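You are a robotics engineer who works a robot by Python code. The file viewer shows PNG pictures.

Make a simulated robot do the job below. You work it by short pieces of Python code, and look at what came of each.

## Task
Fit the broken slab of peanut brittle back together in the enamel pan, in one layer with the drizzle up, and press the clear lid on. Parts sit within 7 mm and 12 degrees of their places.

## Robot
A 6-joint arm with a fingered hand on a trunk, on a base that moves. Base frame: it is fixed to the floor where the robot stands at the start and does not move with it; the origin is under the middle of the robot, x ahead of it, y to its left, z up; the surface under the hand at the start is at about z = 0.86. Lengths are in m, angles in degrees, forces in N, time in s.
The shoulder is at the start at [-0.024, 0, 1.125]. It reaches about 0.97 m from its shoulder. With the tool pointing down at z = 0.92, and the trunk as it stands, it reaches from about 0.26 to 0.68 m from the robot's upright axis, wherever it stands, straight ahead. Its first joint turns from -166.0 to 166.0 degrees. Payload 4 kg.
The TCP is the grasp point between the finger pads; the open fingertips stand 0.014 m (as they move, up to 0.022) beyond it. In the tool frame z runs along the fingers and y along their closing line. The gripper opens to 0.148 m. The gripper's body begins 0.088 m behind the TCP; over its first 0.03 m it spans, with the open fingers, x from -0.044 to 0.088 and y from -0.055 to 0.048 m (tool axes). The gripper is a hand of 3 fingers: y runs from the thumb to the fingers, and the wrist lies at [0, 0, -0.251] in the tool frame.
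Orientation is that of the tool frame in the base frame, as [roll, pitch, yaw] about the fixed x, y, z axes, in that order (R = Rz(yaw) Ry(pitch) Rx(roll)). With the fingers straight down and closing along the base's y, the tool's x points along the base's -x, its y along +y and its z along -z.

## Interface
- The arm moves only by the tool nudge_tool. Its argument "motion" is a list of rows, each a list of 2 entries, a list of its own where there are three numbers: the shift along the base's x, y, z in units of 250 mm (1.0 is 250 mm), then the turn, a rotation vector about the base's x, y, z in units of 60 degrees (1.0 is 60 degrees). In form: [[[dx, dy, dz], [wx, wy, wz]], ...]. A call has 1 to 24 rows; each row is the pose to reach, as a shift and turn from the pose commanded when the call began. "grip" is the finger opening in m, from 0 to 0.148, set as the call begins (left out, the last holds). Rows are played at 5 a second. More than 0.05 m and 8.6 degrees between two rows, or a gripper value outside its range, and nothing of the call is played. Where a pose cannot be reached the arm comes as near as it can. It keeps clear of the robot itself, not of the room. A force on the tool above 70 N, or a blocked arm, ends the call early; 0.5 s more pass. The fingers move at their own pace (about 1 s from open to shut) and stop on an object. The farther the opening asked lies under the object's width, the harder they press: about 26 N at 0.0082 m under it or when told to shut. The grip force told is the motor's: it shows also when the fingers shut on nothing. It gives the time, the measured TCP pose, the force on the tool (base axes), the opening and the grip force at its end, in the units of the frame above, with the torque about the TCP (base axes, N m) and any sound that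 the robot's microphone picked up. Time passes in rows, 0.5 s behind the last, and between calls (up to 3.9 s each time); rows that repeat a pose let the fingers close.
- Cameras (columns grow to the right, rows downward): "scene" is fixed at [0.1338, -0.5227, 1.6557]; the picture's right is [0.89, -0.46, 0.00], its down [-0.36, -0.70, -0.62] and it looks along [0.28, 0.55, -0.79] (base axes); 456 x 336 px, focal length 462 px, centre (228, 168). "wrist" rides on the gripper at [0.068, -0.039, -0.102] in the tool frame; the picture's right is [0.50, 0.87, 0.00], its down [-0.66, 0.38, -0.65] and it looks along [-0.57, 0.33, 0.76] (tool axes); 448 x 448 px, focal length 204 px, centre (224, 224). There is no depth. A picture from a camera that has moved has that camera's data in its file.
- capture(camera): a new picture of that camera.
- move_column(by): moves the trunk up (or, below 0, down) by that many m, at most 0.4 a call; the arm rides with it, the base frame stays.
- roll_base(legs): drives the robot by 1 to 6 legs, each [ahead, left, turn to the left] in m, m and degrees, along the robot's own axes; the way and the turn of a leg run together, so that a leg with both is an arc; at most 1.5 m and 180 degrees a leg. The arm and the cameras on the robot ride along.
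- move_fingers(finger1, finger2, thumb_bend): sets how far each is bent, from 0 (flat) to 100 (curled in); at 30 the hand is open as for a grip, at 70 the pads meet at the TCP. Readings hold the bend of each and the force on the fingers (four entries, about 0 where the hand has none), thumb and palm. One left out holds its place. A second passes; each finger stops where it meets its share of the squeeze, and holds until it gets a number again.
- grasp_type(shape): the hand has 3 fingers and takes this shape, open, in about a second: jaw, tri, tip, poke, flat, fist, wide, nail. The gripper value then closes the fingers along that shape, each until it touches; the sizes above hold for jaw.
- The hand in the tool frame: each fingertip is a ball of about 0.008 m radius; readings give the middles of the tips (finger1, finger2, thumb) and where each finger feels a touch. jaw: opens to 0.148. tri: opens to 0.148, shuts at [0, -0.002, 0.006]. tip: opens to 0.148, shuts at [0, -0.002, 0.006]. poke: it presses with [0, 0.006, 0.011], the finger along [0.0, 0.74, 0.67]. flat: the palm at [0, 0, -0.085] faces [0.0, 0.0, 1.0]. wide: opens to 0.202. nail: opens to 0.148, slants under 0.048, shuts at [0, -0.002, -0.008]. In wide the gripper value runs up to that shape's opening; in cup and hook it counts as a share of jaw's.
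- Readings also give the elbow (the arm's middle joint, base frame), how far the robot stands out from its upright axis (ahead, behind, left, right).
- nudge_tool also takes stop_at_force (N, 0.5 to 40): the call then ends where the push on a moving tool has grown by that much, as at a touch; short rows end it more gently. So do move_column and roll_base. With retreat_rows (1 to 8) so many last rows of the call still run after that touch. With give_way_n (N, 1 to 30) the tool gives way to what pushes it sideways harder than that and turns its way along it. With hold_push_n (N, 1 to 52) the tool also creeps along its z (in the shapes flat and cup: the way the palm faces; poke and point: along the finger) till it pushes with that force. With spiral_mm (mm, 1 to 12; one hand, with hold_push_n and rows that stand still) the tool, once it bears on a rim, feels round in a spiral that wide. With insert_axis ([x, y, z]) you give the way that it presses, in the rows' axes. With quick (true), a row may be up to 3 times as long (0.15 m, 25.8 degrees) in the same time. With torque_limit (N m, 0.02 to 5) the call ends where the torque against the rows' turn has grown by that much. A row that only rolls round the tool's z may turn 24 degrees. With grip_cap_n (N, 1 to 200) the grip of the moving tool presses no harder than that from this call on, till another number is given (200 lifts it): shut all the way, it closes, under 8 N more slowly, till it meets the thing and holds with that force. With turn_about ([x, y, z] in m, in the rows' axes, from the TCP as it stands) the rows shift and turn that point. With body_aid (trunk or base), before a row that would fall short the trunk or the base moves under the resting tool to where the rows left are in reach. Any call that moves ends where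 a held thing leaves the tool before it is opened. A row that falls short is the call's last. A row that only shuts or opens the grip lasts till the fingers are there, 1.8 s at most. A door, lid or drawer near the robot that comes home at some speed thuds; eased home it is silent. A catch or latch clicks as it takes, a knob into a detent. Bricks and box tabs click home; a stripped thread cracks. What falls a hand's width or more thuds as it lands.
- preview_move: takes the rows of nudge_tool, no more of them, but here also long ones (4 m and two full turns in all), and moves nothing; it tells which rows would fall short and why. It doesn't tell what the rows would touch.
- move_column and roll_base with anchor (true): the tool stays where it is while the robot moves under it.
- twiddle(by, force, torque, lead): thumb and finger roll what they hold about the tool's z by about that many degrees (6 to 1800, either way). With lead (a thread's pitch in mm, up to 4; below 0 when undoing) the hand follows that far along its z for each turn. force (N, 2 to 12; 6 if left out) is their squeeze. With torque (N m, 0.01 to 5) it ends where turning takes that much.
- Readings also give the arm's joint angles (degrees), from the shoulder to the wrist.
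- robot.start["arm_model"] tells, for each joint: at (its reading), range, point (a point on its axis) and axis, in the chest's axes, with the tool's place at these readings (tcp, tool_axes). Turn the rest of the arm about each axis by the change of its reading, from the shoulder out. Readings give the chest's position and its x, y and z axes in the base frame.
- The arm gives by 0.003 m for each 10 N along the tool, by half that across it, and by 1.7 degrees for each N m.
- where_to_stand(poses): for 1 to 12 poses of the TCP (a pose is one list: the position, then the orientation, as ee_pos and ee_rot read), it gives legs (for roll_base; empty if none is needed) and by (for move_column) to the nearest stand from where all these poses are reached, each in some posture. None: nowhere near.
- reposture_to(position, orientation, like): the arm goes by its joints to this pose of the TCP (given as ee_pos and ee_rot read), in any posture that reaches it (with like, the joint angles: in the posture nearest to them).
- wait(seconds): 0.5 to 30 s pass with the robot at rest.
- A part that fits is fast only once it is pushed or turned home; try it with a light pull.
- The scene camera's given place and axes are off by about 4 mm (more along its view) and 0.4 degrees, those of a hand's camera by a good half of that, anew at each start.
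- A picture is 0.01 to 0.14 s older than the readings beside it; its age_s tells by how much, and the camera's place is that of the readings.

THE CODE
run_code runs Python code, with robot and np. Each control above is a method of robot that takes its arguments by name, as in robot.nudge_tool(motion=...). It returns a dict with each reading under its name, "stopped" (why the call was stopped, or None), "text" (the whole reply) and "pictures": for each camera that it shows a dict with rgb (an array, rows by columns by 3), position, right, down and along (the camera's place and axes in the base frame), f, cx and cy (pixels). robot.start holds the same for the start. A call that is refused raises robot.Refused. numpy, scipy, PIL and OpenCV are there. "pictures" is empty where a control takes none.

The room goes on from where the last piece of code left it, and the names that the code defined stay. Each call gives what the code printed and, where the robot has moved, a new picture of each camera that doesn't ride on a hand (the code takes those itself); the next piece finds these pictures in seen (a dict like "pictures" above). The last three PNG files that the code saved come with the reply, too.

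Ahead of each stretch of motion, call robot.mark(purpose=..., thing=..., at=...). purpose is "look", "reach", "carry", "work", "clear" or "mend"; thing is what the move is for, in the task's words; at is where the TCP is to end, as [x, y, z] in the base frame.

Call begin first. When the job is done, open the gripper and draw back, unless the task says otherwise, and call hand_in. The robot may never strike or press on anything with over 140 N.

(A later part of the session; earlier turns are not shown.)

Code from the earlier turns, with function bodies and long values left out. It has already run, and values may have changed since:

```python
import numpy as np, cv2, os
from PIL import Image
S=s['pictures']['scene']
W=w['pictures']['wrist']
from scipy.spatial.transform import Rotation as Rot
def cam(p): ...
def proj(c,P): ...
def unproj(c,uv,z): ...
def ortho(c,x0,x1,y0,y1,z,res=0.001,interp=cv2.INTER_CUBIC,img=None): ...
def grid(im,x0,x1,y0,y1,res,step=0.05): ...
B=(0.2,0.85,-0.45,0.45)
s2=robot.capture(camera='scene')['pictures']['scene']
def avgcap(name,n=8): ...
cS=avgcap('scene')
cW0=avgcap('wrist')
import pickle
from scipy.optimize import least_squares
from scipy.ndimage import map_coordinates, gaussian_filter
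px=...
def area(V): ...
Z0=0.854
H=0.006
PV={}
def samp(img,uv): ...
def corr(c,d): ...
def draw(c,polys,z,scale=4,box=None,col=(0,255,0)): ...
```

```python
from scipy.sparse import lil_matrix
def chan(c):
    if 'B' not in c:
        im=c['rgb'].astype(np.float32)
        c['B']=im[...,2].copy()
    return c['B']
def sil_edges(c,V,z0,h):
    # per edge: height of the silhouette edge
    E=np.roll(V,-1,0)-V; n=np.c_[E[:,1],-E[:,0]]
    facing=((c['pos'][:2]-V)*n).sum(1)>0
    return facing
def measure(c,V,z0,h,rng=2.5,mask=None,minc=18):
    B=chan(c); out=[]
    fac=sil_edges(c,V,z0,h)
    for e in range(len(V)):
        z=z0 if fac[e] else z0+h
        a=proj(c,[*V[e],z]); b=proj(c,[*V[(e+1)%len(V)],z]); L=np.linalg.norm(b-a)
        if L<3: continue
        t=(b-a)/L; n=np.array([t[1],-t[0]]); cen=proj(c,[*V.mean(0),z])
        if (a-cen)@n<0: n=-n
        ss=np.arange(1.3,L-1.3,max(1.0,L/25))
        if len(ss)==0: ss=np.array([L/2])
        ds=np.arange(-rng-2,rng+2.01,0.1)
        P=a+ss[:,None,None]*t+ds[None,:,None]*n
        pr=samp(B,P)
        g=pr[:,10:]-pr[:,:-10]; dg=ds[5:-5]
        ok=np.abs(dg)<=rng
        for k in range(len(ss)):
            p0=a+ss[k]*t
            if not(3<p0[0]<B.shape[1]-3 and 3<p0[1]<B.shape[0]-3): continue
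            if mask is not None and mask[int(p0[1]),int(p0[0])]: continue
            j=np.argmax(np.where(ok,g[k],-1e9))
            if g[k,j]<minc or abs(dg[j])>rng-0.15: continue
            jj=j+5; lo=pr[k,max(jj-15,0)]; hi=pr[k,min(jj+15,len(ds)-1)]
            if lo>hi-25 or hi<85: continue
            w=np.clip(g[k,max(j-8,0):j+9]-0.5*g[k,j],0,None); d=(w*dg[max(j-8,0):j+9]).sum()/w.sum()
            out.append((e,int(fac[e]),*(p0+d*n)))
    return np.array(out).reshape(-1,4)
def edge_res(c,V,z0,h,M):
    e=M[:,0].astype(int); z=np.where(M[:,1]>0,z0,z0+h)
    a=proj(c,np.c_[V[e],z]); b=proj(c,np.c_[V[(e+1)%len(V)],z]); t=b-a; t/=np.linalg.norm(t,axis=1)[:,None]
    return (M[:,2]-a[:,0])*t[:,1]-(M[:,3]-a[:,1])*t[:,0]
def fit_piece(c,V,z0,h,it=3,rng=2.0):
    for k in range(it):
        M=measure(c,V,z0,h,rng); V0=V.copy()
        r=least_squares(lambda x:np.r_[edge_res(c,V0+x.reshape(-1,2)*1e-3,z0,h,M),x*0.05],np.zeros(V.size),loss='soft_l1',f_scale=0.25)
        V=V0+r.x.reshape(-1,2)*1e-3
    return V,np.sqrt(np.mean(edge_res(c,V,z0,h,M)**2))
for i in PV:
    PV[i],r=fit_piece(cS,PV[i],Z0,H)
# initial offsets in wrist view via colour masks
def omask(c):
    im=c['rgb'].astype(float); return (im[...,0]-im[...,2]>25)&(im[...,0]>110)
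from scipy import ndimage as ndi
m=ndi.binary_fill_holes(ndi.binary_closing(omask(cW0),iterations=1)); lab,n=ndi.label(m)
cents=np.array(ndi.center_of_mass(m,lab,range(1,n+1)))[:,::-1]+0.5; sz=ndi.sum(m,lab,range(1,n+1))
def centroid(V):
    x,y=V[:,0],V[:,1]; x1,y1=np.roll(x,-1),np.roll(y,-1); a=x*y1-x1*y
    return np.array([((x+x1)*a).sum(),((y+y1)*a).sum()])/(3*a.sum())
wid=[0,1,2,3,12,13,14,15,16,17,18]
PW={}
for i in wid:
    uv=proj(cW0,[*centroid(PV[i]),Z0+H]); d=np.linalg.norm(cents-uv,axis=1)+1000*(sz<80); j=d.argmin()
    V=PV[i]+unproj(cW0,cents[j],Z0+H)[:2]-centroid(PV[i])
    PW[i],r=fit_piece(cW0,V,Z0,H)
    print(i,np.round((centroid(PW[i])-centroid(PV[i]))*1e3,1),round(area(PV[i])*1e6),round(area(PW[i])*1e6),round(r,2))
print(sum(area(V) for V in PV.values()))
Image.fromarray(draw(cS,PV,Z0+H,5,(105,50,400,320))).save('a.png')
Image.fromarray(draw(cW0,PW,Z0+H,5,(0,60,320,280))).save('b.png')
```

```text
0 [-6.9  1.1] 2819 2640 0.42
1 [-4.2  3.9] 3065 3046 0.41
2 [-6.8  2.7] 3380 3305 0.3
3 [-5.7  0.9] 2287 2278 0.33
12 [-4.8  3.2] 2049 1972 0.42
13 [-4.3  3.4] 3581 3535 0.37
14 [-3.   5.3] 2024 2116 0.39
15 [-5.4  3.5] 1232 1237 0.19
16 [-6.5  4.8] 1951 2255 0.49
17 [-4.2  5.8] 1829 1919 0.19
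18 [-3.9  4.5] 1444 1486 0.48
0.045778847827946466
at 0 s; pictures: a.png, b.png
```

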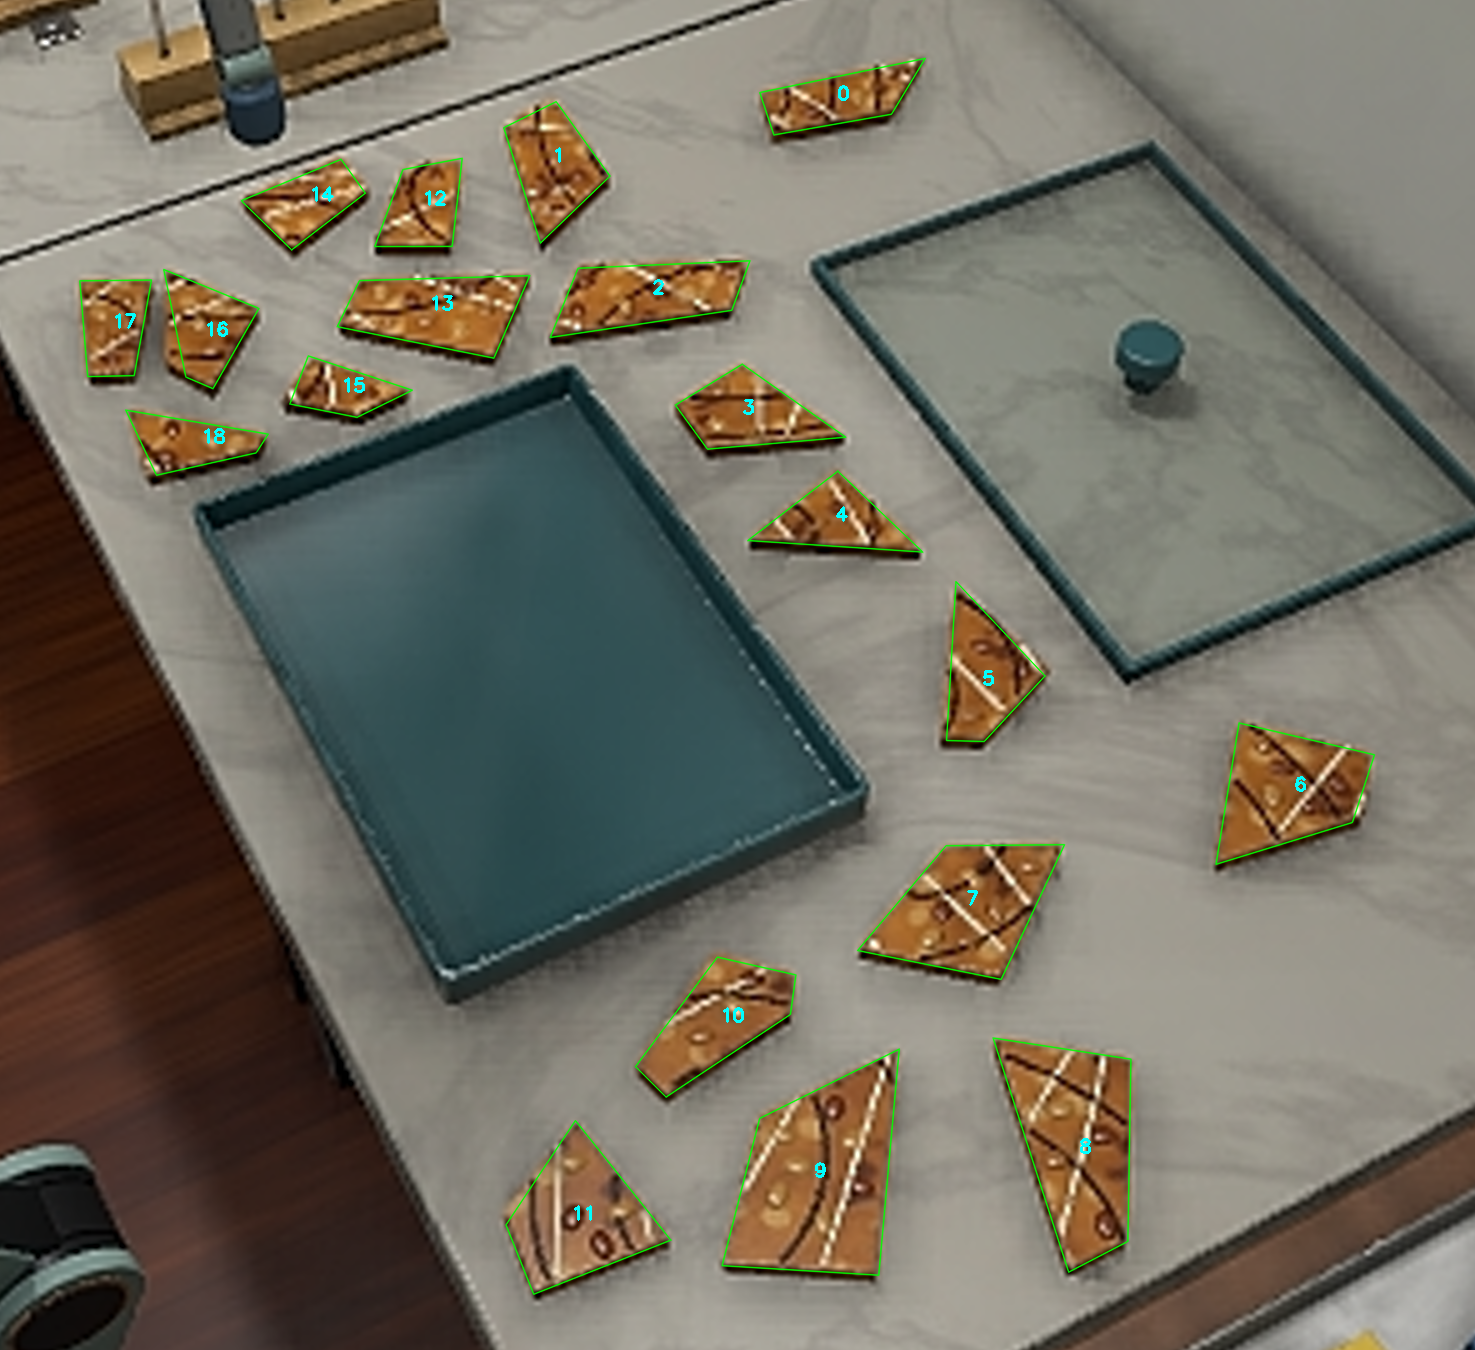

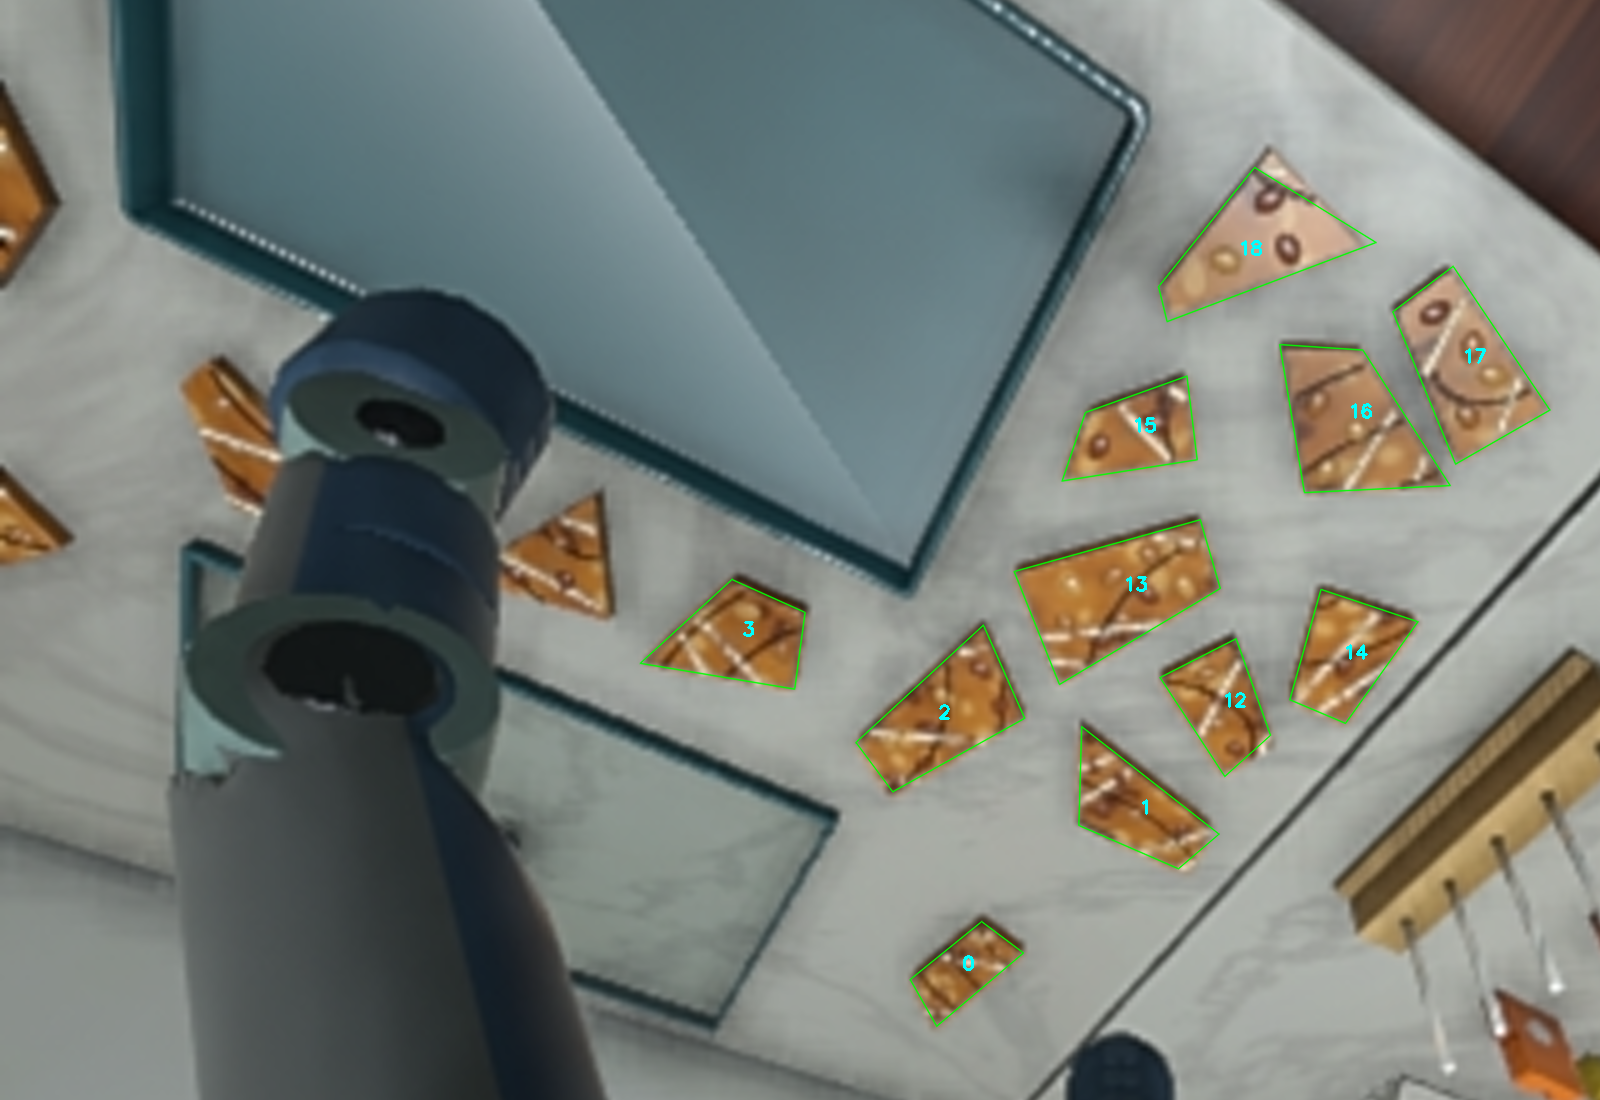

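```python
def lens(V): return np.linalg.norm(np.roll(V,-1,0)-V,axis=1)
def angs(V):
    a=np.roll(V,1,0)-V; b=np.roll(V,-1,0)-V
    return np.degrees(np.arctan2(b[:,0]*a[:,1]-b[:,1]*a[:,0],(a*b).sum(1)))%360
SH={}
for i in PV:
    V=PV[i]
    if i in PW:
        Wv=PW[i]-centroid(PW[i])+centroid(V)
        V=Wv if i in(16,17,15) else (V if i in (18,0) else (V+Wv)/2)
    SH[i]=V
# hand corrections where white drizzle misled the edge fit
def handV(i):
    p=np.array(px[i],float); P=np.c_[0.85-p[:,1]*0.0006,0.45-p[:,0]*0.0006,np.full(len(p),0.868)]
    V=unproj(cS,proj(cS,P),Z0+H)[:,:2]; return V if area(V)>0 else V[::-1]
for i in (5,6,11,12,18): SH[i]=(SH[i]+handV(i))/2
for i,V in SH.items():
    print(i,round(area(V)*1e6),' '.join('<%.0f> %.1f'%(a,l*1e3) for a,l in zip(angs(V),lens(V))))
# contact sheet
tiles=[]
for i in range(19):
    c=cW0 if i in PW and i not in(0,1) else cS
    V=PW[i] if c is cW0 else PV[i]
    ce=centroid(V); b=(ce[0]-.06,ce[0]+.06,ce[1]-.06,ce[1]+.06)
    t=ortho(c,*b,Z0+H,0.0004).copy()
    for k,v in enumerate(V): cv2.putText(t,str(k),(int((b[3]-v[1])/.0004)-4,int((b[1]-v[0])/.0004)+4),0,0.5,(0,0,255),2)
    cv2.putText(t,str(i),(5,25),0,0.9,(255,255,0),2); tiles.append(t)
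tiles.append(np.zeros_like(tiles[0]))
Image.fromarray(np.vstack([np.hstack(tiles[r*5:r*5+5]) for r in range(4)])).save('a.png')
```

```text
0 2819 <97> 34.1 <85> 64.2 <130> 50.1 <47> 93.8
1 3055 <105> 91.7 <48> 60.3 <118> 61.7 <88> 32.0
2 3344 <107> 49.8 <63> 89.7 <114> 34.0 <75> 82.3
3 2283 <102> 31.1 <111> 64.6 <51> 66.0 <96> 41.0
4 1725 <49> 77.7 <49> 58.9 <82> 59.0
5 1955 <84> 15.3 <127> 46.9 <105> 58.1 <43> 83.5
6 2772 <89> 71.9 <54> 63.3 <130> 34.3 <86> 54.1
7 3002 <130> 61.5 <64> 56.2 <105> 68.7 <62> 47.9
8 3021 <69> 93.5 <74> 25.3 <125> 72.5 <91> 51.9
9 3783 <133> 58.6 <78> 55.7 <95> 89.4 <53> 60.9
10 1796 <110> 56.6 <103> 16.8 <97> 59.1 <135> 17.2 <95> 31.2
11 1966 <125> 29.1 <90> 51.6 <76> 56.8 <70> 45.6
12 1942 <113> 59.7 <79> 36.6 <92> 64.3 <76> 27.8
13 3558 <107> 32.2 <91> 78.8 <90> 57.7 <72> 83.5
14 2069 <85> 45.8 <78> 54.4 <110> 29.6 <87> 57.5
15 1237 <89> 31.1 <80> 39.2 <130> 27.8 <61> 52.5
16 2255 <53> 64.8 <133> 29.9 <71> 56.5 <103> 56.3
17 1919 <80> 66.3 <96> 23.0 <97> 63.4 <88> 36.7
18 1437 <54> 44.8 <95> 48.1 <120> 10.8 <92> 67.2
at 0 s; pictures: a.png
```

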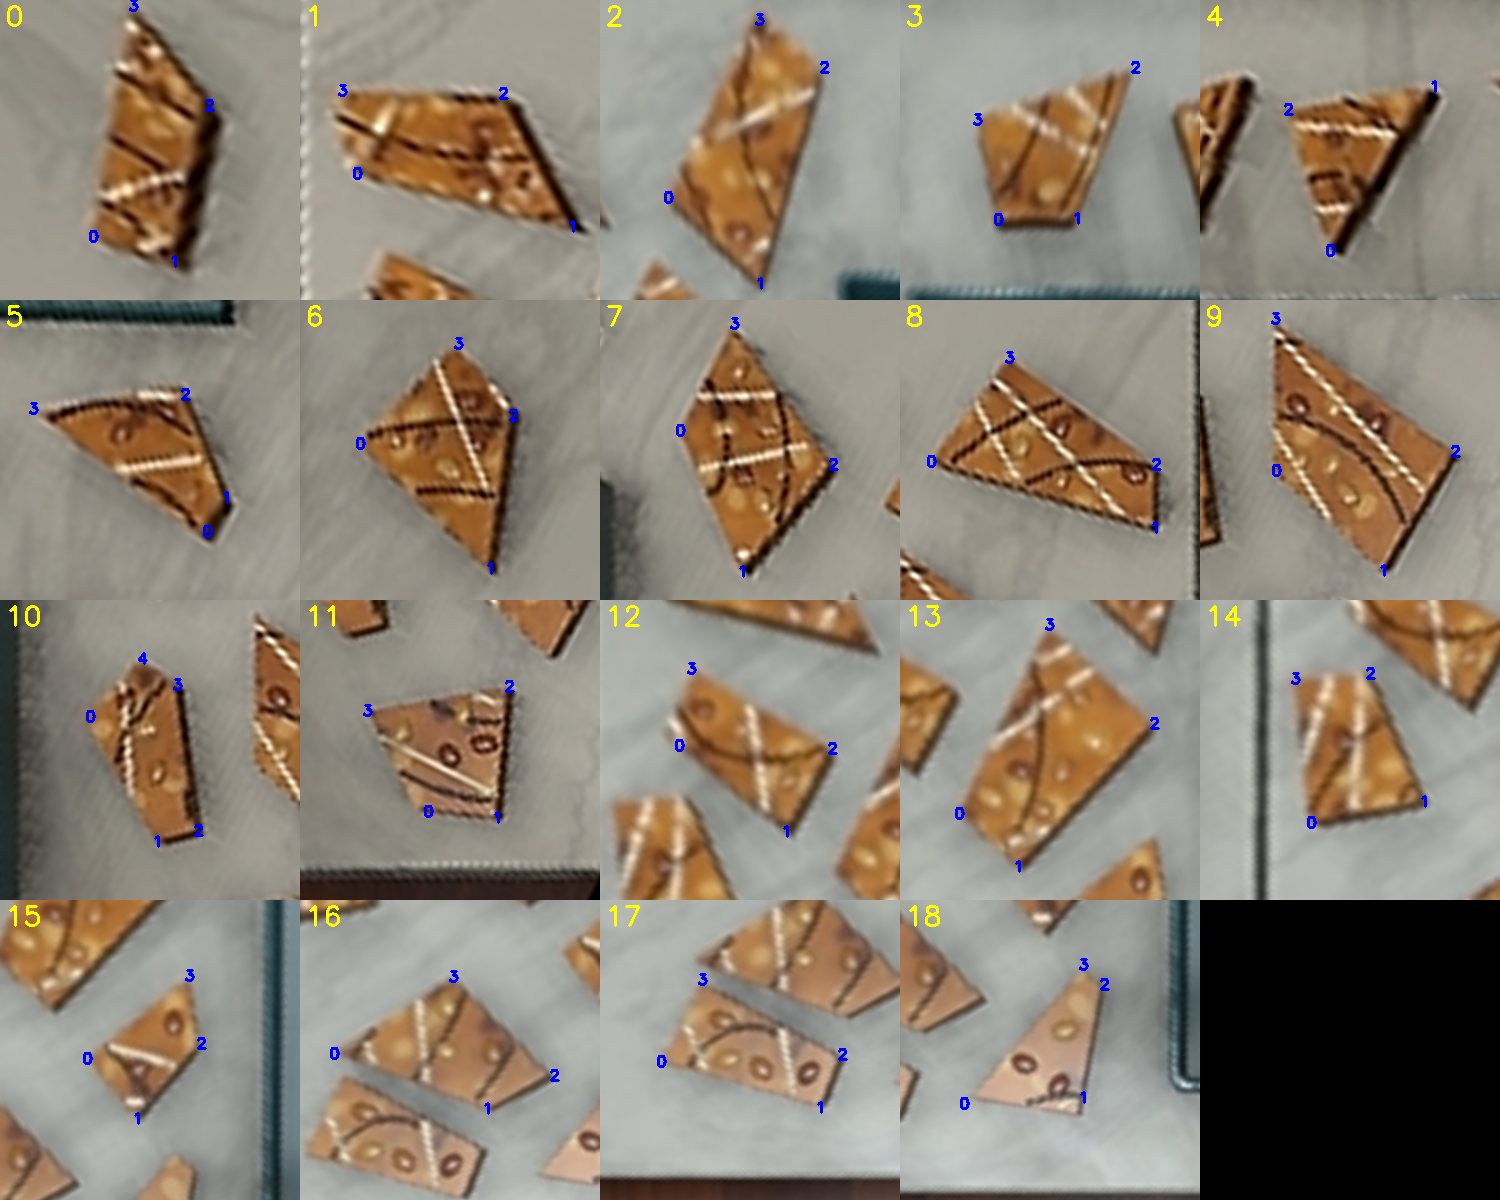

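```python
wl={0:(85,-20),1:(19,-52),2:(115,-52),3:(55,42),4:(100,5),5:(85,-10),6:(50,128),7:(95,-14),8:(90,108),9:(100,124),10:(5,110),11:(114,55),12:(18,110),13:(103,-73),14:(-16,102),15:(65,20),16:(5,80),17:(12,52),18:(15,5)}
WD={i:np.arctan2(-d[0],-d[1]) for i,d in wl.items()}
def R2(a): return np.array([[np.cos(a),-np.sin(a)],[np.sin(a),np.cos(a)]])
def wrap(a,p=np.pi): return (a+p/2)%p-p/2
GAP=0.001
def mk(i): 
    V=SH[i]-centroid(SH[i]); return dict(ids=frozenset([i]),V=V,T={i:(0.0,np.zeros(2))},w=WD[i],cost=0.0,tree=str(i),L=lens(V),A=angs(V))
def merges(A,Bp):
    out=[]; VA,VB=A['V'],Bp['V']; na,nb=len(VA),len(VB)
    for a in range(na):
        for b in range(nb):
            dl=(A['L'][a]-Bp['L'][b])*1e3
            if abs(dl)>7: continue
            s1=A['A'][a]+Bp['A'][(b+1)%nb]-180; s2=A['A'][(a+1)%na]+Bp['A'][b]-180
            sg=lambda l1,l2: np.sqrt(2.0**2+(0.085/l1)**2+(0.085/l2)**2)
            g1=sg(A['L'][a-1],Bp['L'][(b+1)%nb]); g2=sg(A['L'][(a+1)%na],Bp['L'][b-1])
            if abs(s1)>3*g1 or abs(s2)>3*g2: continue
            ea=VA[(a+1)%na]-VA[a]; eb=VB[b]-VB[(b+1)%nb]
            th=np.arctan2(ea[1],ea[0])-np.arctan2(eb[1],eb[0])+np.radians(s1-s2)*0.0
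            dw=np.degrees(wrap(Bp['w']+th-A['w']))
            if abs(dw)>30: continue
            n=np.array([ea[1],-ea[0]])/np.linalg.norm(ea)
            t=(VA[a]+VA[(a+1)%na])/2+n*GAP-R2(th)@((VB[b]+VB[(b+1)%nb])/2)
            VB2=VB@R2(th).T+t
            V=np.array([VA[(a+2+k)%na] for k in range(na-2)]+[VB2[(b+2+k)%nb] for k in range(nb-2)])
            if len(V)<3: continue
            c=(dl/2.5)**2+(s1/g1)**2+(s2/g2)**2+(dw/12)**2
            T=dict(A['T']); T.update({i:(x+th,R2(th)@y+t) for i,(x,y) in Bp['T'].items()})
            k1,k2=len(A['ids']),len(Bp['ids'])
            out.append(dict(ids=A['ids']|Bp['ids'],V=V,T=T,w=A['w']+np.radians(dw)*k2/(k1+k2),cost=A['cost']+Bp['cost']+c,tree='(%s %s)'%(A['tree'],Bp['tree']),L=lens(V),A=angs(V)))
    return out
import time; t0=time.time()
lev={1:[mk(i) for i in range(19)]}
for n in range(2,20):
    cur=[]
    for k in range(1,n//2+1):
        for ia,A in enumerate(lev[k]):
            for ib,Bp in enumerate(lev[n-k]):
                if k==n-k and ib<=ia: continue
                if A['ids']&Bp['ids']: continue
                cur+=[m for m in merges(A,Bp) if m['cost']<5*(n-1)+5]
    cur.sort(key=lambda m:m['cost']); lev[n]=cur[:150]
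    print(n,len(cur),[(m['tree'],round(m['cost'],1)) for m in cur[:(25 if n==2 else 6)]])
print(time.time()-t0)
```

```text
2 13 [('(10 11)', np.float64(0.7)), ('(6 8)', np.float64(0.8)), ('(4 10)', np.float64(0.8)), ('(0 3)', np.float64(1.3)), ('(2 13)', np.float64(1.3)), ('(14 16)', np.float64(1.5)), ('(12 17)', np.float64(2.0)), ('(3 7)', np.float64(3.1)), ('(5 9)', np.float64(3.1)), ('(7 14)', np.float64(4.3)), ('(0 15)', np.float64(5.2)), ('(0 17)', np.float64(8.3)), ('(6 9)', np.float64(9.6))]
3 4 [('(4 (10 11))', np.float64(1.6)), ('(11 (4 10))', np.float64(1.6)), ('(1 (7 14))', np.float64(12.9)), ('(17 (14 16))', np.float64(13.8))]
4 3 [('((0 3) (12 17))', np.float64(4.2)), ('((14 16) (5 9))', np.float64(5.7)), ('((2 13) (5 9))', np.float64(18.4))]
5 2 [('(8 ((0 3) (12 17)))', np.float64(5.7)), ('(4 ((14 16) (5 9)))', np.float64(15.1))]
6 2 [('(6 (8 ((0 3) (12 17))))', np.float64(6.1)), ('((6 8) ((0 3) (12 17)))', np.float64(7.0))]
7 0 []
8 2 [('((5 9) (6 (8 ((0 3) (12 17)))))', np.float64(12.1)), ('((5 9) ((6 8) ((0 3) (12 17))))', np.float64(13.1))]
9 0 []
10 4 [('((14 16) ((5 9) (6 (8 ((0 3) (12 17))))))', np.float64(14.4)), ('(((14 16) (5 9)) (6 (8 ((0 3) (12 17)))))', np.float64(14.8)), ('((14 16) ((5 9) ((6 8) ((0 3) (12 17)))))', np.float64(15.3)), ('(((14 16) (5 9)) ((6 8) ((0 3) (12 17))))', np.float64(15.7))]
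11 6 [('((4 ((14 16) (5 9))) (6 (8 ((0 3) (12 17)))))', np.float64(23.2)), ('(4 ((14 16) ((5 9) (6 (8 ((0 3) (12 17)))))))', np.float64(23.6)), ('(4 (((14 16) (5 9)) (6 (8 ((0 3) (12 17))))))', np.float64(24.0)), ('((4 ((14 16) (5 9))) ((6 8) ((0 3) (12 17))))', np.float64(24.1)), ('(4 ((14 16) ((5 9) ((6 8) ((0 3) (12 17))))))', np.float64(24.5)), ('(4 (((14 16) (5 9)) ((6 8) ((0 3) (12 17)))))', np.float64(24.9))]
12 0 []
13 0 []
14 0 []
15 0 []
16 0 []
17 0 []
18 0 []
19 0 []
0.11825895309448242
at 0 s; pictures: none, as the robot has not moved
```

```python
def texsrc(i):
    if i in PW and i not in(0,): return cW0,centroid(PW[i])
    return cS,centroid(SH[i])
def render(T,size=(0.32,0.32),res=0.0004,cen=None,rot=0.0,shapes=None):
    shapes=shapes or SH
    allv=np.vstack([(shapes[i]-centroid(shapes[i]))@R2(a+rot).T+R2(rot)@t for i,(a,t) in T.items()])
    if cen is None: cen=(allv.min(0)+allv.max(0))/2
    nr,nc=int(size[0]/res),int(size[1]/res)
    X,Y=np.meshgrid(cen[0]+size[0]/2-(np.arange(nr)+.5)*res,cen[1]+size[1]/2-(np.arange(nc)+.5)*res,indexing='ij')
    out=np.full((nr,nc,3),60,np.uint8)
    topx=lambda P:np.c_[(cen[1]+size[1]/2-P[:,1])/res,(cen[0]+size[0]/2-P[:,0])/res]
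    for i,(a,t) in T.items():
        a=a+rot; t=R2(rot)@t
        c,ce=texsrc(i); V=(shapes[i]-centroid(shapes[i]))@R2(a).T+t
        m=np.zeros((nr,nc),np.uint8); cv2.fillPoly(m,[np.round(topx(V)).astype(np.int32)],1)
        P=(np.stack([X,Y],-1)-t)@R2(a)+ce
        uv=proj(c,np.concatenate([P,np.full((nr,nc,1),Z0+H)],-1))-0.5
        im=cv2.remap(c['rgb'],uv[...,0].astype(np.float32),uv[...,1].astype(np.float32),cv2.INTER_CUBIC)
        out[m>0]=im[m>0]
    for i,(a,t) in T.items():
        a=a+rot; t=R2(rot)@t
        V=(shapes[i]-centroid(shapes[i]))@R2(a).T+t
        cv2.polylines(out,[np.round(topx(V)).astype(np.int32)],True,(0,200,255),1,cv2.LINE_AA)
        cv2.putText(out,str(i),tuple(int(v) for v in topx(t[None])[0]),0,0.7,(0,255,0),2)
    return out
G10=lev[10][0]
def show(m): print(m['tree'],' '.join('<%.0f> %.1f'%(a,l*1e3) for a,l in zip(m['A'],m['L'])))
show(G10)
ims=[]
for m in [lev[3][0],lev[2][4],lev[3][2]]+[lev[2][10]]:
    show(m); ims.append(render(m['T'],(0.16,0.16),rot=-m['w']))
Image.fromarray(np.hstack([render(G10['T'],rot=-G10['w']),np.vstack([np.hstack(ims[:2]),np.hstack(ims[2:])])])).save('a.png')
```

```text
((14 16) ((5 9) (6 (8 ((0 3) (12 17)))))) <132> 60.1 <90> 181.9 <90> 222.5 <48> 243.0
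(4 (10 11)) <48> 95.7 <99> 77.7 <124> 29.1 <89> 129.4
(2 13) <63> 89.7 <116> 67.3 <92> 78.8 <89> 108.3
(1 (7 14)) <116> 61.7 <94> 90.3 <90> 115.7 <60> 108.7
(0 15) <127> 50.1 <46> 134.2 <128> 27.8 <59> 117.6
at 0 s; pictures: a.png
```

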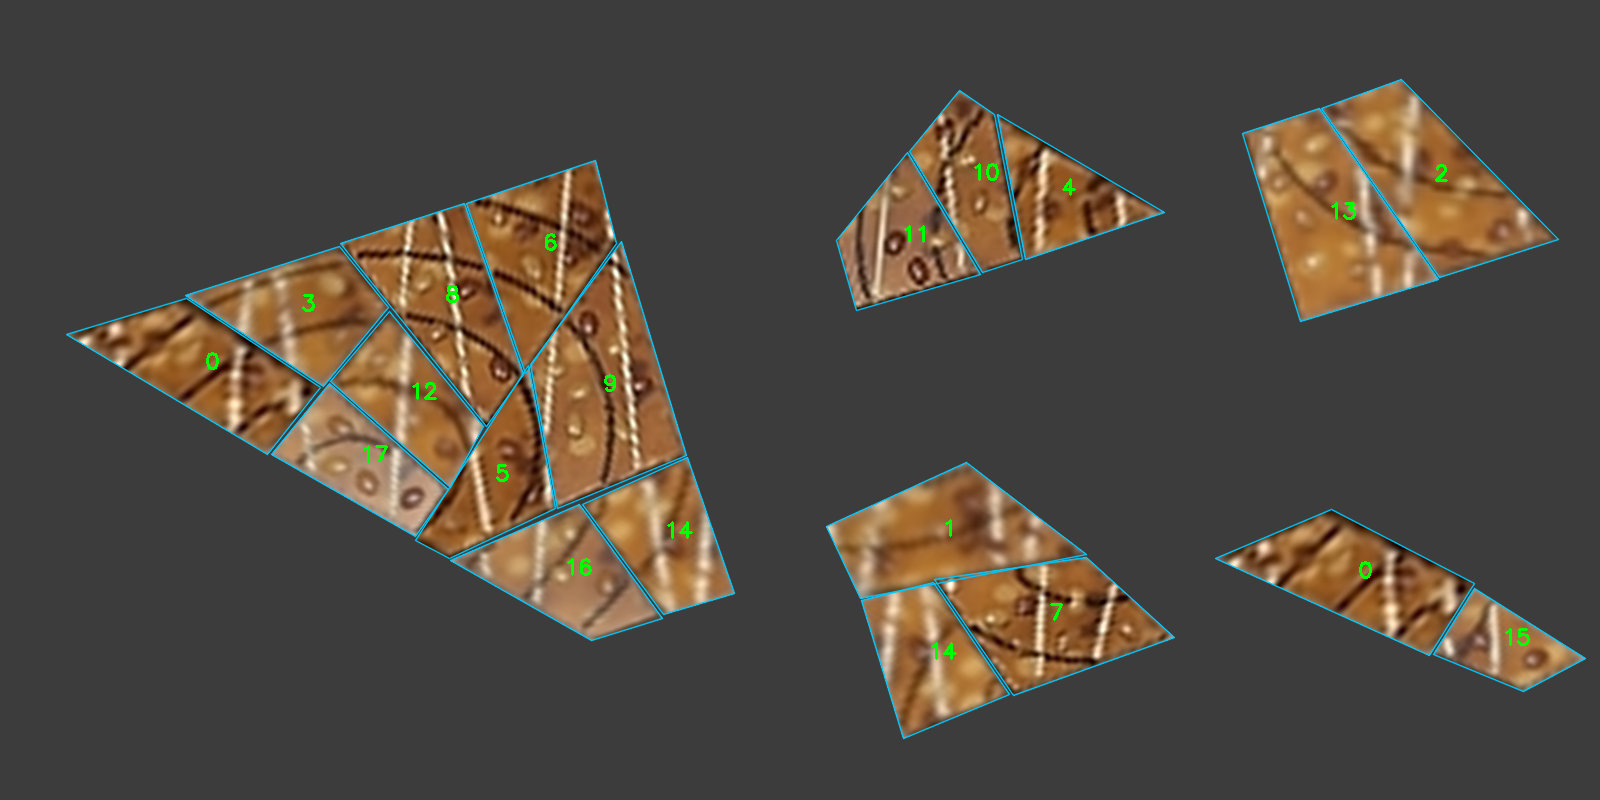

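```python
def inter(A,Bq):
    a,_=cv2.intersectConvexConvex((A*1e3).astype(np.float32),(Bq*1e3).astype(np.float32)); return a
rem=[1,2,4,7,10,11,13,15,18]
LOC={i:SH[i]-centroid(SH[i]) for i in SH}
# frame for the search: u along long side, v along short side
def solve(Ls,Ws=0.1815,maxn=20000):
    reg=np.array([[0,0],[Ls-0.061,0],[Ls-0.2235,Ws],[0,Ws]])
    sols=[]; cnt=[0]
    def inside(P,p,m): 
        E=np.roll(P,-1,0)-P; d=(E[:,0]*(p[1]-P[:,1])-E[:,1]*(p[0]-P[:,0]))/np.linalg.norm(E,axis=1); return d.min()>m
    def corners(placed):
        walls=[(reg[k],reg[(k+1)%4]) for k in range(4)]
        for P in placed: walls+=[(P[(k+1)%len(P)],P[k]) for k in range(len(P))]
        out=[]
        for (a,b) in walls:      # incoming
            for (c,d) in walls:  # outgoing
                u=(b-a)/np.linalg.norm(b-a); v=(d-c)/np.linalg.norm(d-c); cr=u[0]*v[1]-u[1]*v[0]
                if cr<0.3: continue
                s=((c-a)[0]*v[1]-(c-a)[1]*v[0])/cr; p=a+s*u; t=(p-c)@v
                if not(0.006<s<np.linalg.norm(b-a)+0.006 and -0.006<t<np.linalg.norm(d-c)-0.006): continue
                ang=np.arccos(np.clip(-u@v,-1,1)); bis=(v-u)/np.linalg.norm(v-u); q=p+bis*0.005/np.sin(ang/2)
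                if not inside(reg,q,0.003) or any(inside(P,q,-0.003) for P in placed): continue
                out.append((ang,p,v))
        return out
    def rec(T,placed,cost):
        cnt[0]+=1
        if len(T)>=7: sols.append((-len(T),cost,dict(T)))
        if len(T)==9 or cnt[0]>maxn: return
        cs=corners(placed)
        if not cs: return
        ang,p,v=min(cs,key=lambda c:c[0])
        for i in rem:
            if i in T: continue
            V=LOC[i]; An=np.radians(angs(V))
            for k in range(len(V)):
                df=ang-An[k]
                if df<-0.15 or 0.15<df<0.6: continue
                e=V[(k+1)%len(V)]-V[k]; th=np.arctan2(v[1],v[0])-np.arctan2(e[1],e[0])+(df/2 if abs(df)<0.15 else 0)
                t=p-R2(th)@V[k]; P=V@R2(th).T+t
                ov=area(V)*1e6-inter(P,reg)+sum(inter(P,Q) for Q in placed)
                if ov>330: continue
                rec({**T,i:(th,t)},placed+[P],cost+ov)
    rec({},[],0); sols.sort(key=lambda s:s[:2]); return sols,cnt[0]
best=[]
for Ls in (0.25,0.255,0.26):
    sols,n=solve(Ls); print(Ls,n,[(s[0],round(s[1])) for s in sols[:5]]); best+=sols[:1]
Image.fromarray(np.hstack([render(s[2],(0.22,0.2)) for s in best])).save('a.png')
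```

```text
0.25 1365 [(-8, -32398), (-8, -32118), (-8, -15088), (-8, -14735), (-8, -14389)]
0.255 1106 [(-8, -35174), (-8, -34110), (-8, -18393), (-8, -18326), (-8, -17365)]
0.26 1755 [(-9, -33602), (-9, -16210), (-9, -16072), (-9, 1296), (-8, -37005)]
at 0 s; pictures: a.png
```

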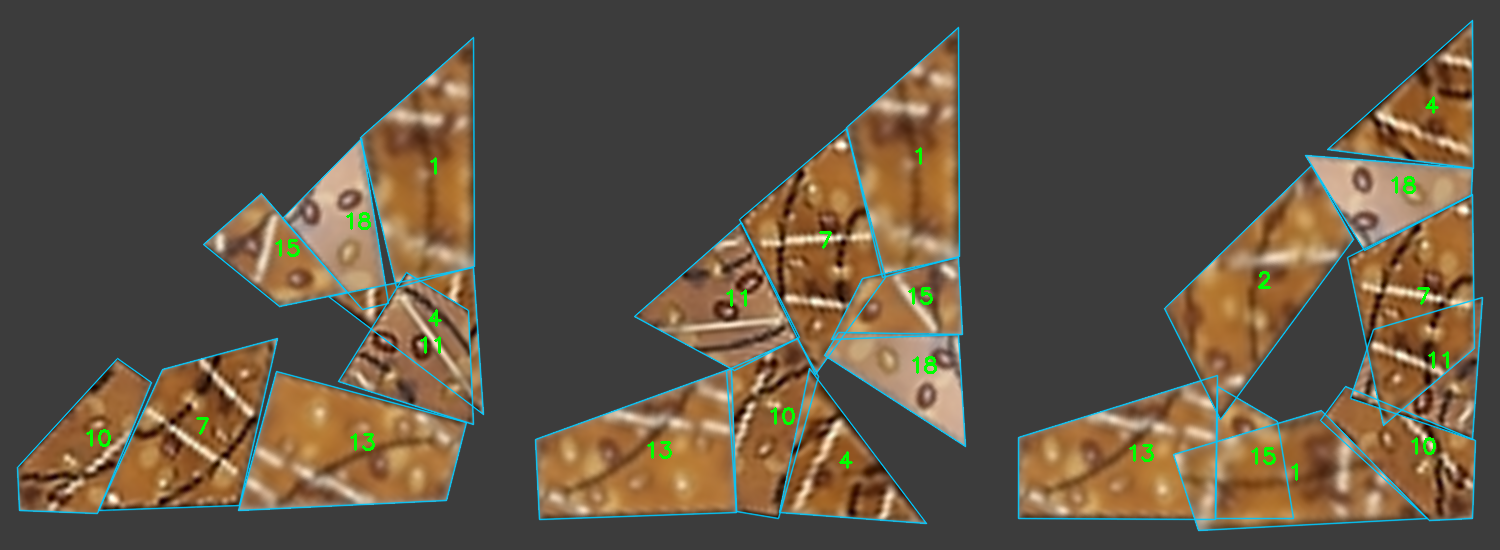

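```python
def clip(A,Bq):
    P=[tuple(p) for p in A]; Bl=Bq.tolist(); n=len(Bl)
    for k in range(n):
        ax,ay=Bl[k]; bx,by=Bl[(k+1)%n]; ex,ey=bx-ax,by-ay; Q=[]
        d=[ex*(p[1]-ay)-ey*(p[0]-ax) for p in P]
        for j in range(len(P)):
            j2=(j+1)%len(P)
            if d[j]>=0: Q.append(P[j])
            if (d[j]>=0)!=(d[j2]>=0):
                s=d[j]/(d[j]-d[j2]); Q.append((P[j][0]+s*(P[j2][0]-P[j][0]),P[j][1]+s*(P[j2][1]-P[j][1])))
        P=Q
        if len(P)<3: return []
    return P
def inter(A,Bq):
    P=clip(A,Bq)
    return 0.5e6*sum(P[j-1][0]*P[j][1]-P[j][0]*P[j-1][1] for j in range(len(P))) if P else 0.0
best=[]
for Ls in (0.25,0.255,0.26,0.265):
    sols,n=solve(Ls); print(Ls,n,[(s[0],round(s[1])) for s in sols[:5]]); best+=sols[:2]
best.sort(key=lambda s:s[:2])
if best: Image.fromarray(np.hstack([render(s[2],(0.22,0.2)) for s in best[:3]])).save('a.png')
```

```text
0.25 1329 [(-8, 598), (-8, 674), (-8, 676), (-8, 815), (-8, 851)]
0.255 1104 [(-8, 453), (-8, 560), (-8, 643), (-8, 656), (-8, 691)]
0.26 1602 [(-9, 1296), (-8, 432), (-8, 439), (-8, 507), (-8, 568)]
0.265 1011 [(-9, 855), (-8, 232), (-8, 386), (-8, 386), (-8, 437)]
at 0 s; pictures: a.png
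```

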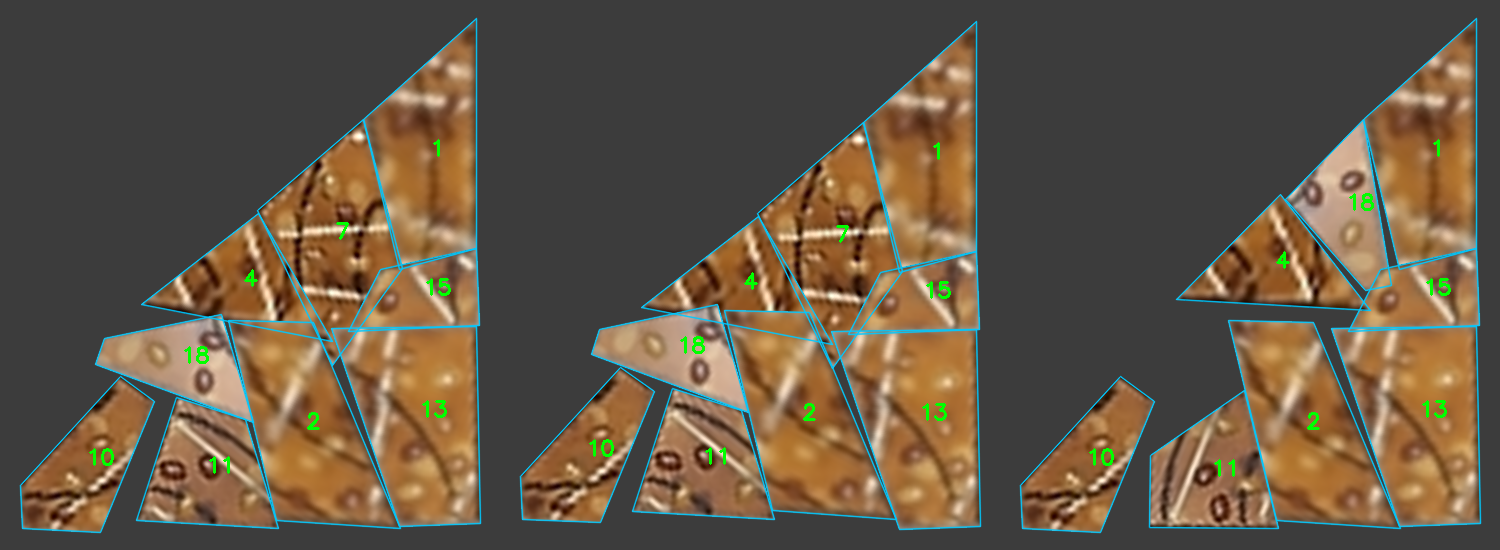

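```python
EL={0:'H I TOP D',1:'BOT D N L',2:'BOT L K M',3:'G TOP I H',4:'D R K',5:'D A E C',6:'F C RIGHT TOP',7:'K L N D',8:'G C F TOP',9:'E A RIGHT C',10:'Q K R D O',11:'LEFT K Q O',12:'G H J C',13:'K LEFT BOT M',14:'A B BOT RIGHT',15:'O D TOP P',16:'D BOT B A',17:'D C J H',18:'O P TOP LEFT'}
EL={i:s.split() for i,s in EL.items()}
LN=sorted({l for s in EL.values() for l in s})
# initial poses in slab frame (u long, v short)
def edgedir(V,k): e=V[(k+1)%len(V)]-V[k]; return np.arctan2(e[1],e[0])
TT={}
Vg=G10['V']; rot=-edgedir(Vg,0); off=np.array([0.258,0])-R2(rot)@Vg[1]
for i,(a,t) in G10['T'].items(): TT[i]=(a+rot,R2(rot)@t+off)
def put(m,k,dirn,pos):
    rot=dirn-edgedir(m['V'],k); off=np.array(pos)-R2(rot)@m['V'][k]
    for i,(a,t) in m['T'].items(): TT[i]=(a+rot,R2(rot)@t+off)
put(lev[2][4],3,0,(0,0)); put(lev[3][0],3,0,(0,0.08)); put(mk(1),0,0,(0.107,0)); put(mk(7),0,np.pi,(0.128,0.079)); put(mk(18),3,-np.pi/2,(0,0.181)); put(mk(15),2,np.pi,(0.037,0.181))
PS={i:LOC[i]@R2(TT[i][0]).T+TT[i][1] for i in TT}
LP={}
for l in LN:
    pts=np.vstack([PS[i][[k,(k+1)%len(PS[i])]] for i in EL for k,x in enumerate(EL[i]) if x==l]); m=pts.mean(0)
    n=np.linalg.svd(pts-m)[2][1]; LP[l]=np.array([np.arctan2(n[1],n[0]),n@m])
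LP['BOT']=np.array([np.pi/2,0.]);LP['TOP']=np.array([np.pi/2,0.182]);LP['LEFT']=np.array([0,0.]);LP['RIGHT']=np.array([0,0.258])
SG={i:[np.sign(np.array([np.cos(LP[l][0]),np.sin(LP[l][0])])@centroid(PS[i])-LP[l][1]) for l in EL[i]] for i in EL}
def cell(i,LP,g):
    th=np.array([LP[l][0] for l in EL[i]]); d=np.array([LP[l][1] for l in EL[i]])+np.array(SG[i])*g
    c,s=np.cos(th),np.sin(th); c0,s0,d0=np.roll(c,1),np.roll(s,1),np.roll(d,1); det=c0*s-s0*c
    return np.c_[(d0*s-s0*d)/det,(c0*d-d0*c)/det]
def rigid(A,Bq):
    a=A-A.mean(0); b=Bq-Bq.mean(0); th=np.arctan2((a[:,0]*b[:,1]-a[:,1]*b[:,0]).sum(),(a*b).sum()); return th,Bq.mean(0)-R2(th)@A.mean(0)
free=[l for l in LN if l not in('BOT','TOP','LEFT','RIGHT')]
def unpackL(x):
    L={l:LP[l]+x[2*k:2*k+2]*np.array([0.01,0.001]) for k,l in enumerate(free)}; n=2*len(free)
    L['BOT']=LP['BOT'];L['LEFT']=LP['LEFT'];L['TOP']=LP['TOP']+[0,x[n]*1e-3];L['RIGHT']=LP['RIGHT']+[0,x[n+1]*1e-3]
    return L,x[n+2]*1e-3
NL=2*len(free)+3
def f(x):
    L,g=unpackL(x); r=[]
    for i in EL:
        C=cell(i,L,g); th,t=rigid(C,SH[i]); r.append(((C@R2(th).T+t-SH[i])*1e3).ravel())
    return np.concatenate(r)
r=least_squares(f,np.zeros(NL),loss='soft_l1',f_scale=0.7); LP,g=unpackL(r.x); print(LP['TOP'],LP['RIGHT'],g,np.sqrt(np.mean(r.fun**2)))
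CELL={i:cell(i,LP,g) for i in EL}
POSE={i:rigid(CELL[i],SH[i]) for i in EL}   # slab frame -> world
def world(i): return CELL[i]@R2(POSE[i][0]).T+POSE[i][1]
T2={i:(-POSE[i][0],R2(-POSE[i][0])@(centroid(SH[i])-POSE[i][1])) for i in EL}
Image.fromarray(render(T2,(0.2,0.28),0.0002,rot=-np.pi/2)).save('a.png')
```

```text
[1.57079633 0.17911492] [0.         0.25794721] 3.213208069672828e-05 0.6334344442908222
at 0 s; pictures: a.png
```

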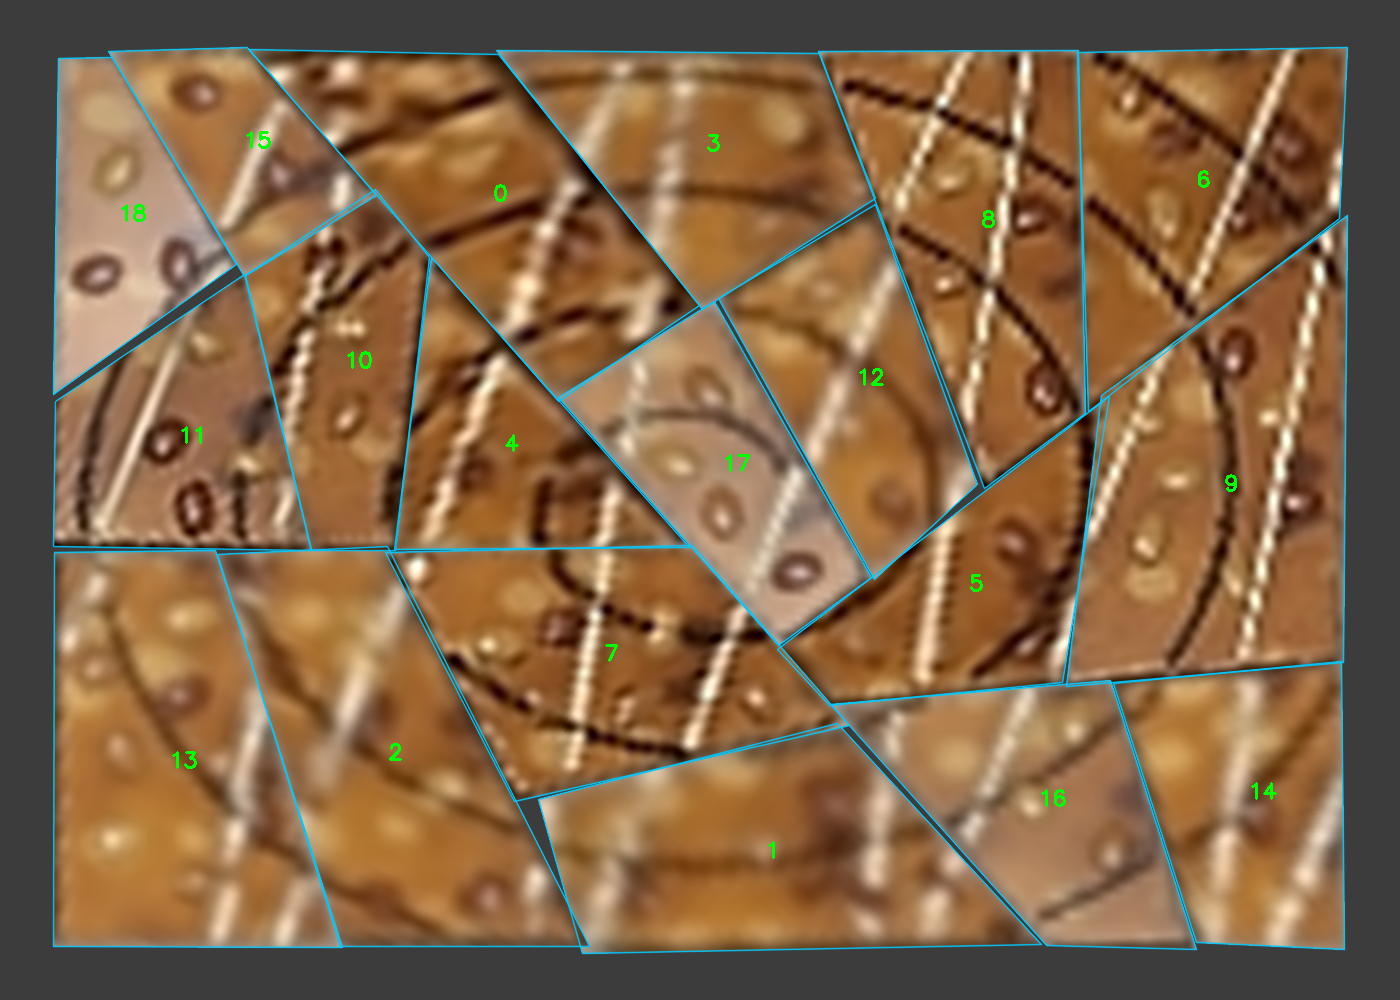

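```python
def crop(c,cx,cy,r=16,s=14):
    x0,y0=int(cx-r),int(cy-r); im=np.pad(c['rgb'],((40,40),(40,40),(0,0)))[y0+40:y0+40+2*r,x0+40:x0+40+2*r]
    im=(255*(im/255.)**0.6).astype(np.uint8)
    im=cv2.resize(im,None,fx=s,fy=s,interpolation=cv2.INTER_CUBIC)
    for k in range(0,2*r):
        if (x0+k)%5==0: cv2.line(im,(k*s,0),(k*s,8),(255,255,0),1); cv2.putText(im,str(x0+k),(k*s-12,20),0,0.4,(255,0,0),1)
        if (y0+k)%5==0: cv2.line(im,(0,k*s),(8,k*s),(255,255,0),1); cv2.putText(im,str(y0+k),(10,k*s+4),0,0.4,(255,0,0),1)
    return im
Image.fromarray(np.vstack([np.hstack([crop(cS,150,154),crop(cS,219,130),crop(cS,272,208),crop(cS,196,242)]),np.hstack([crop(cW0,222,84),crop(cW0,181,170),crop(cW0,33,98),crop(cS,335,122)]),np.hstack([crop(cS,273,104),crop(cS,335,84),crop(cS,398,153),crop(cS,332,180)])])).save('a.png')
```

```text
at 0 s; pictures: a.png
```

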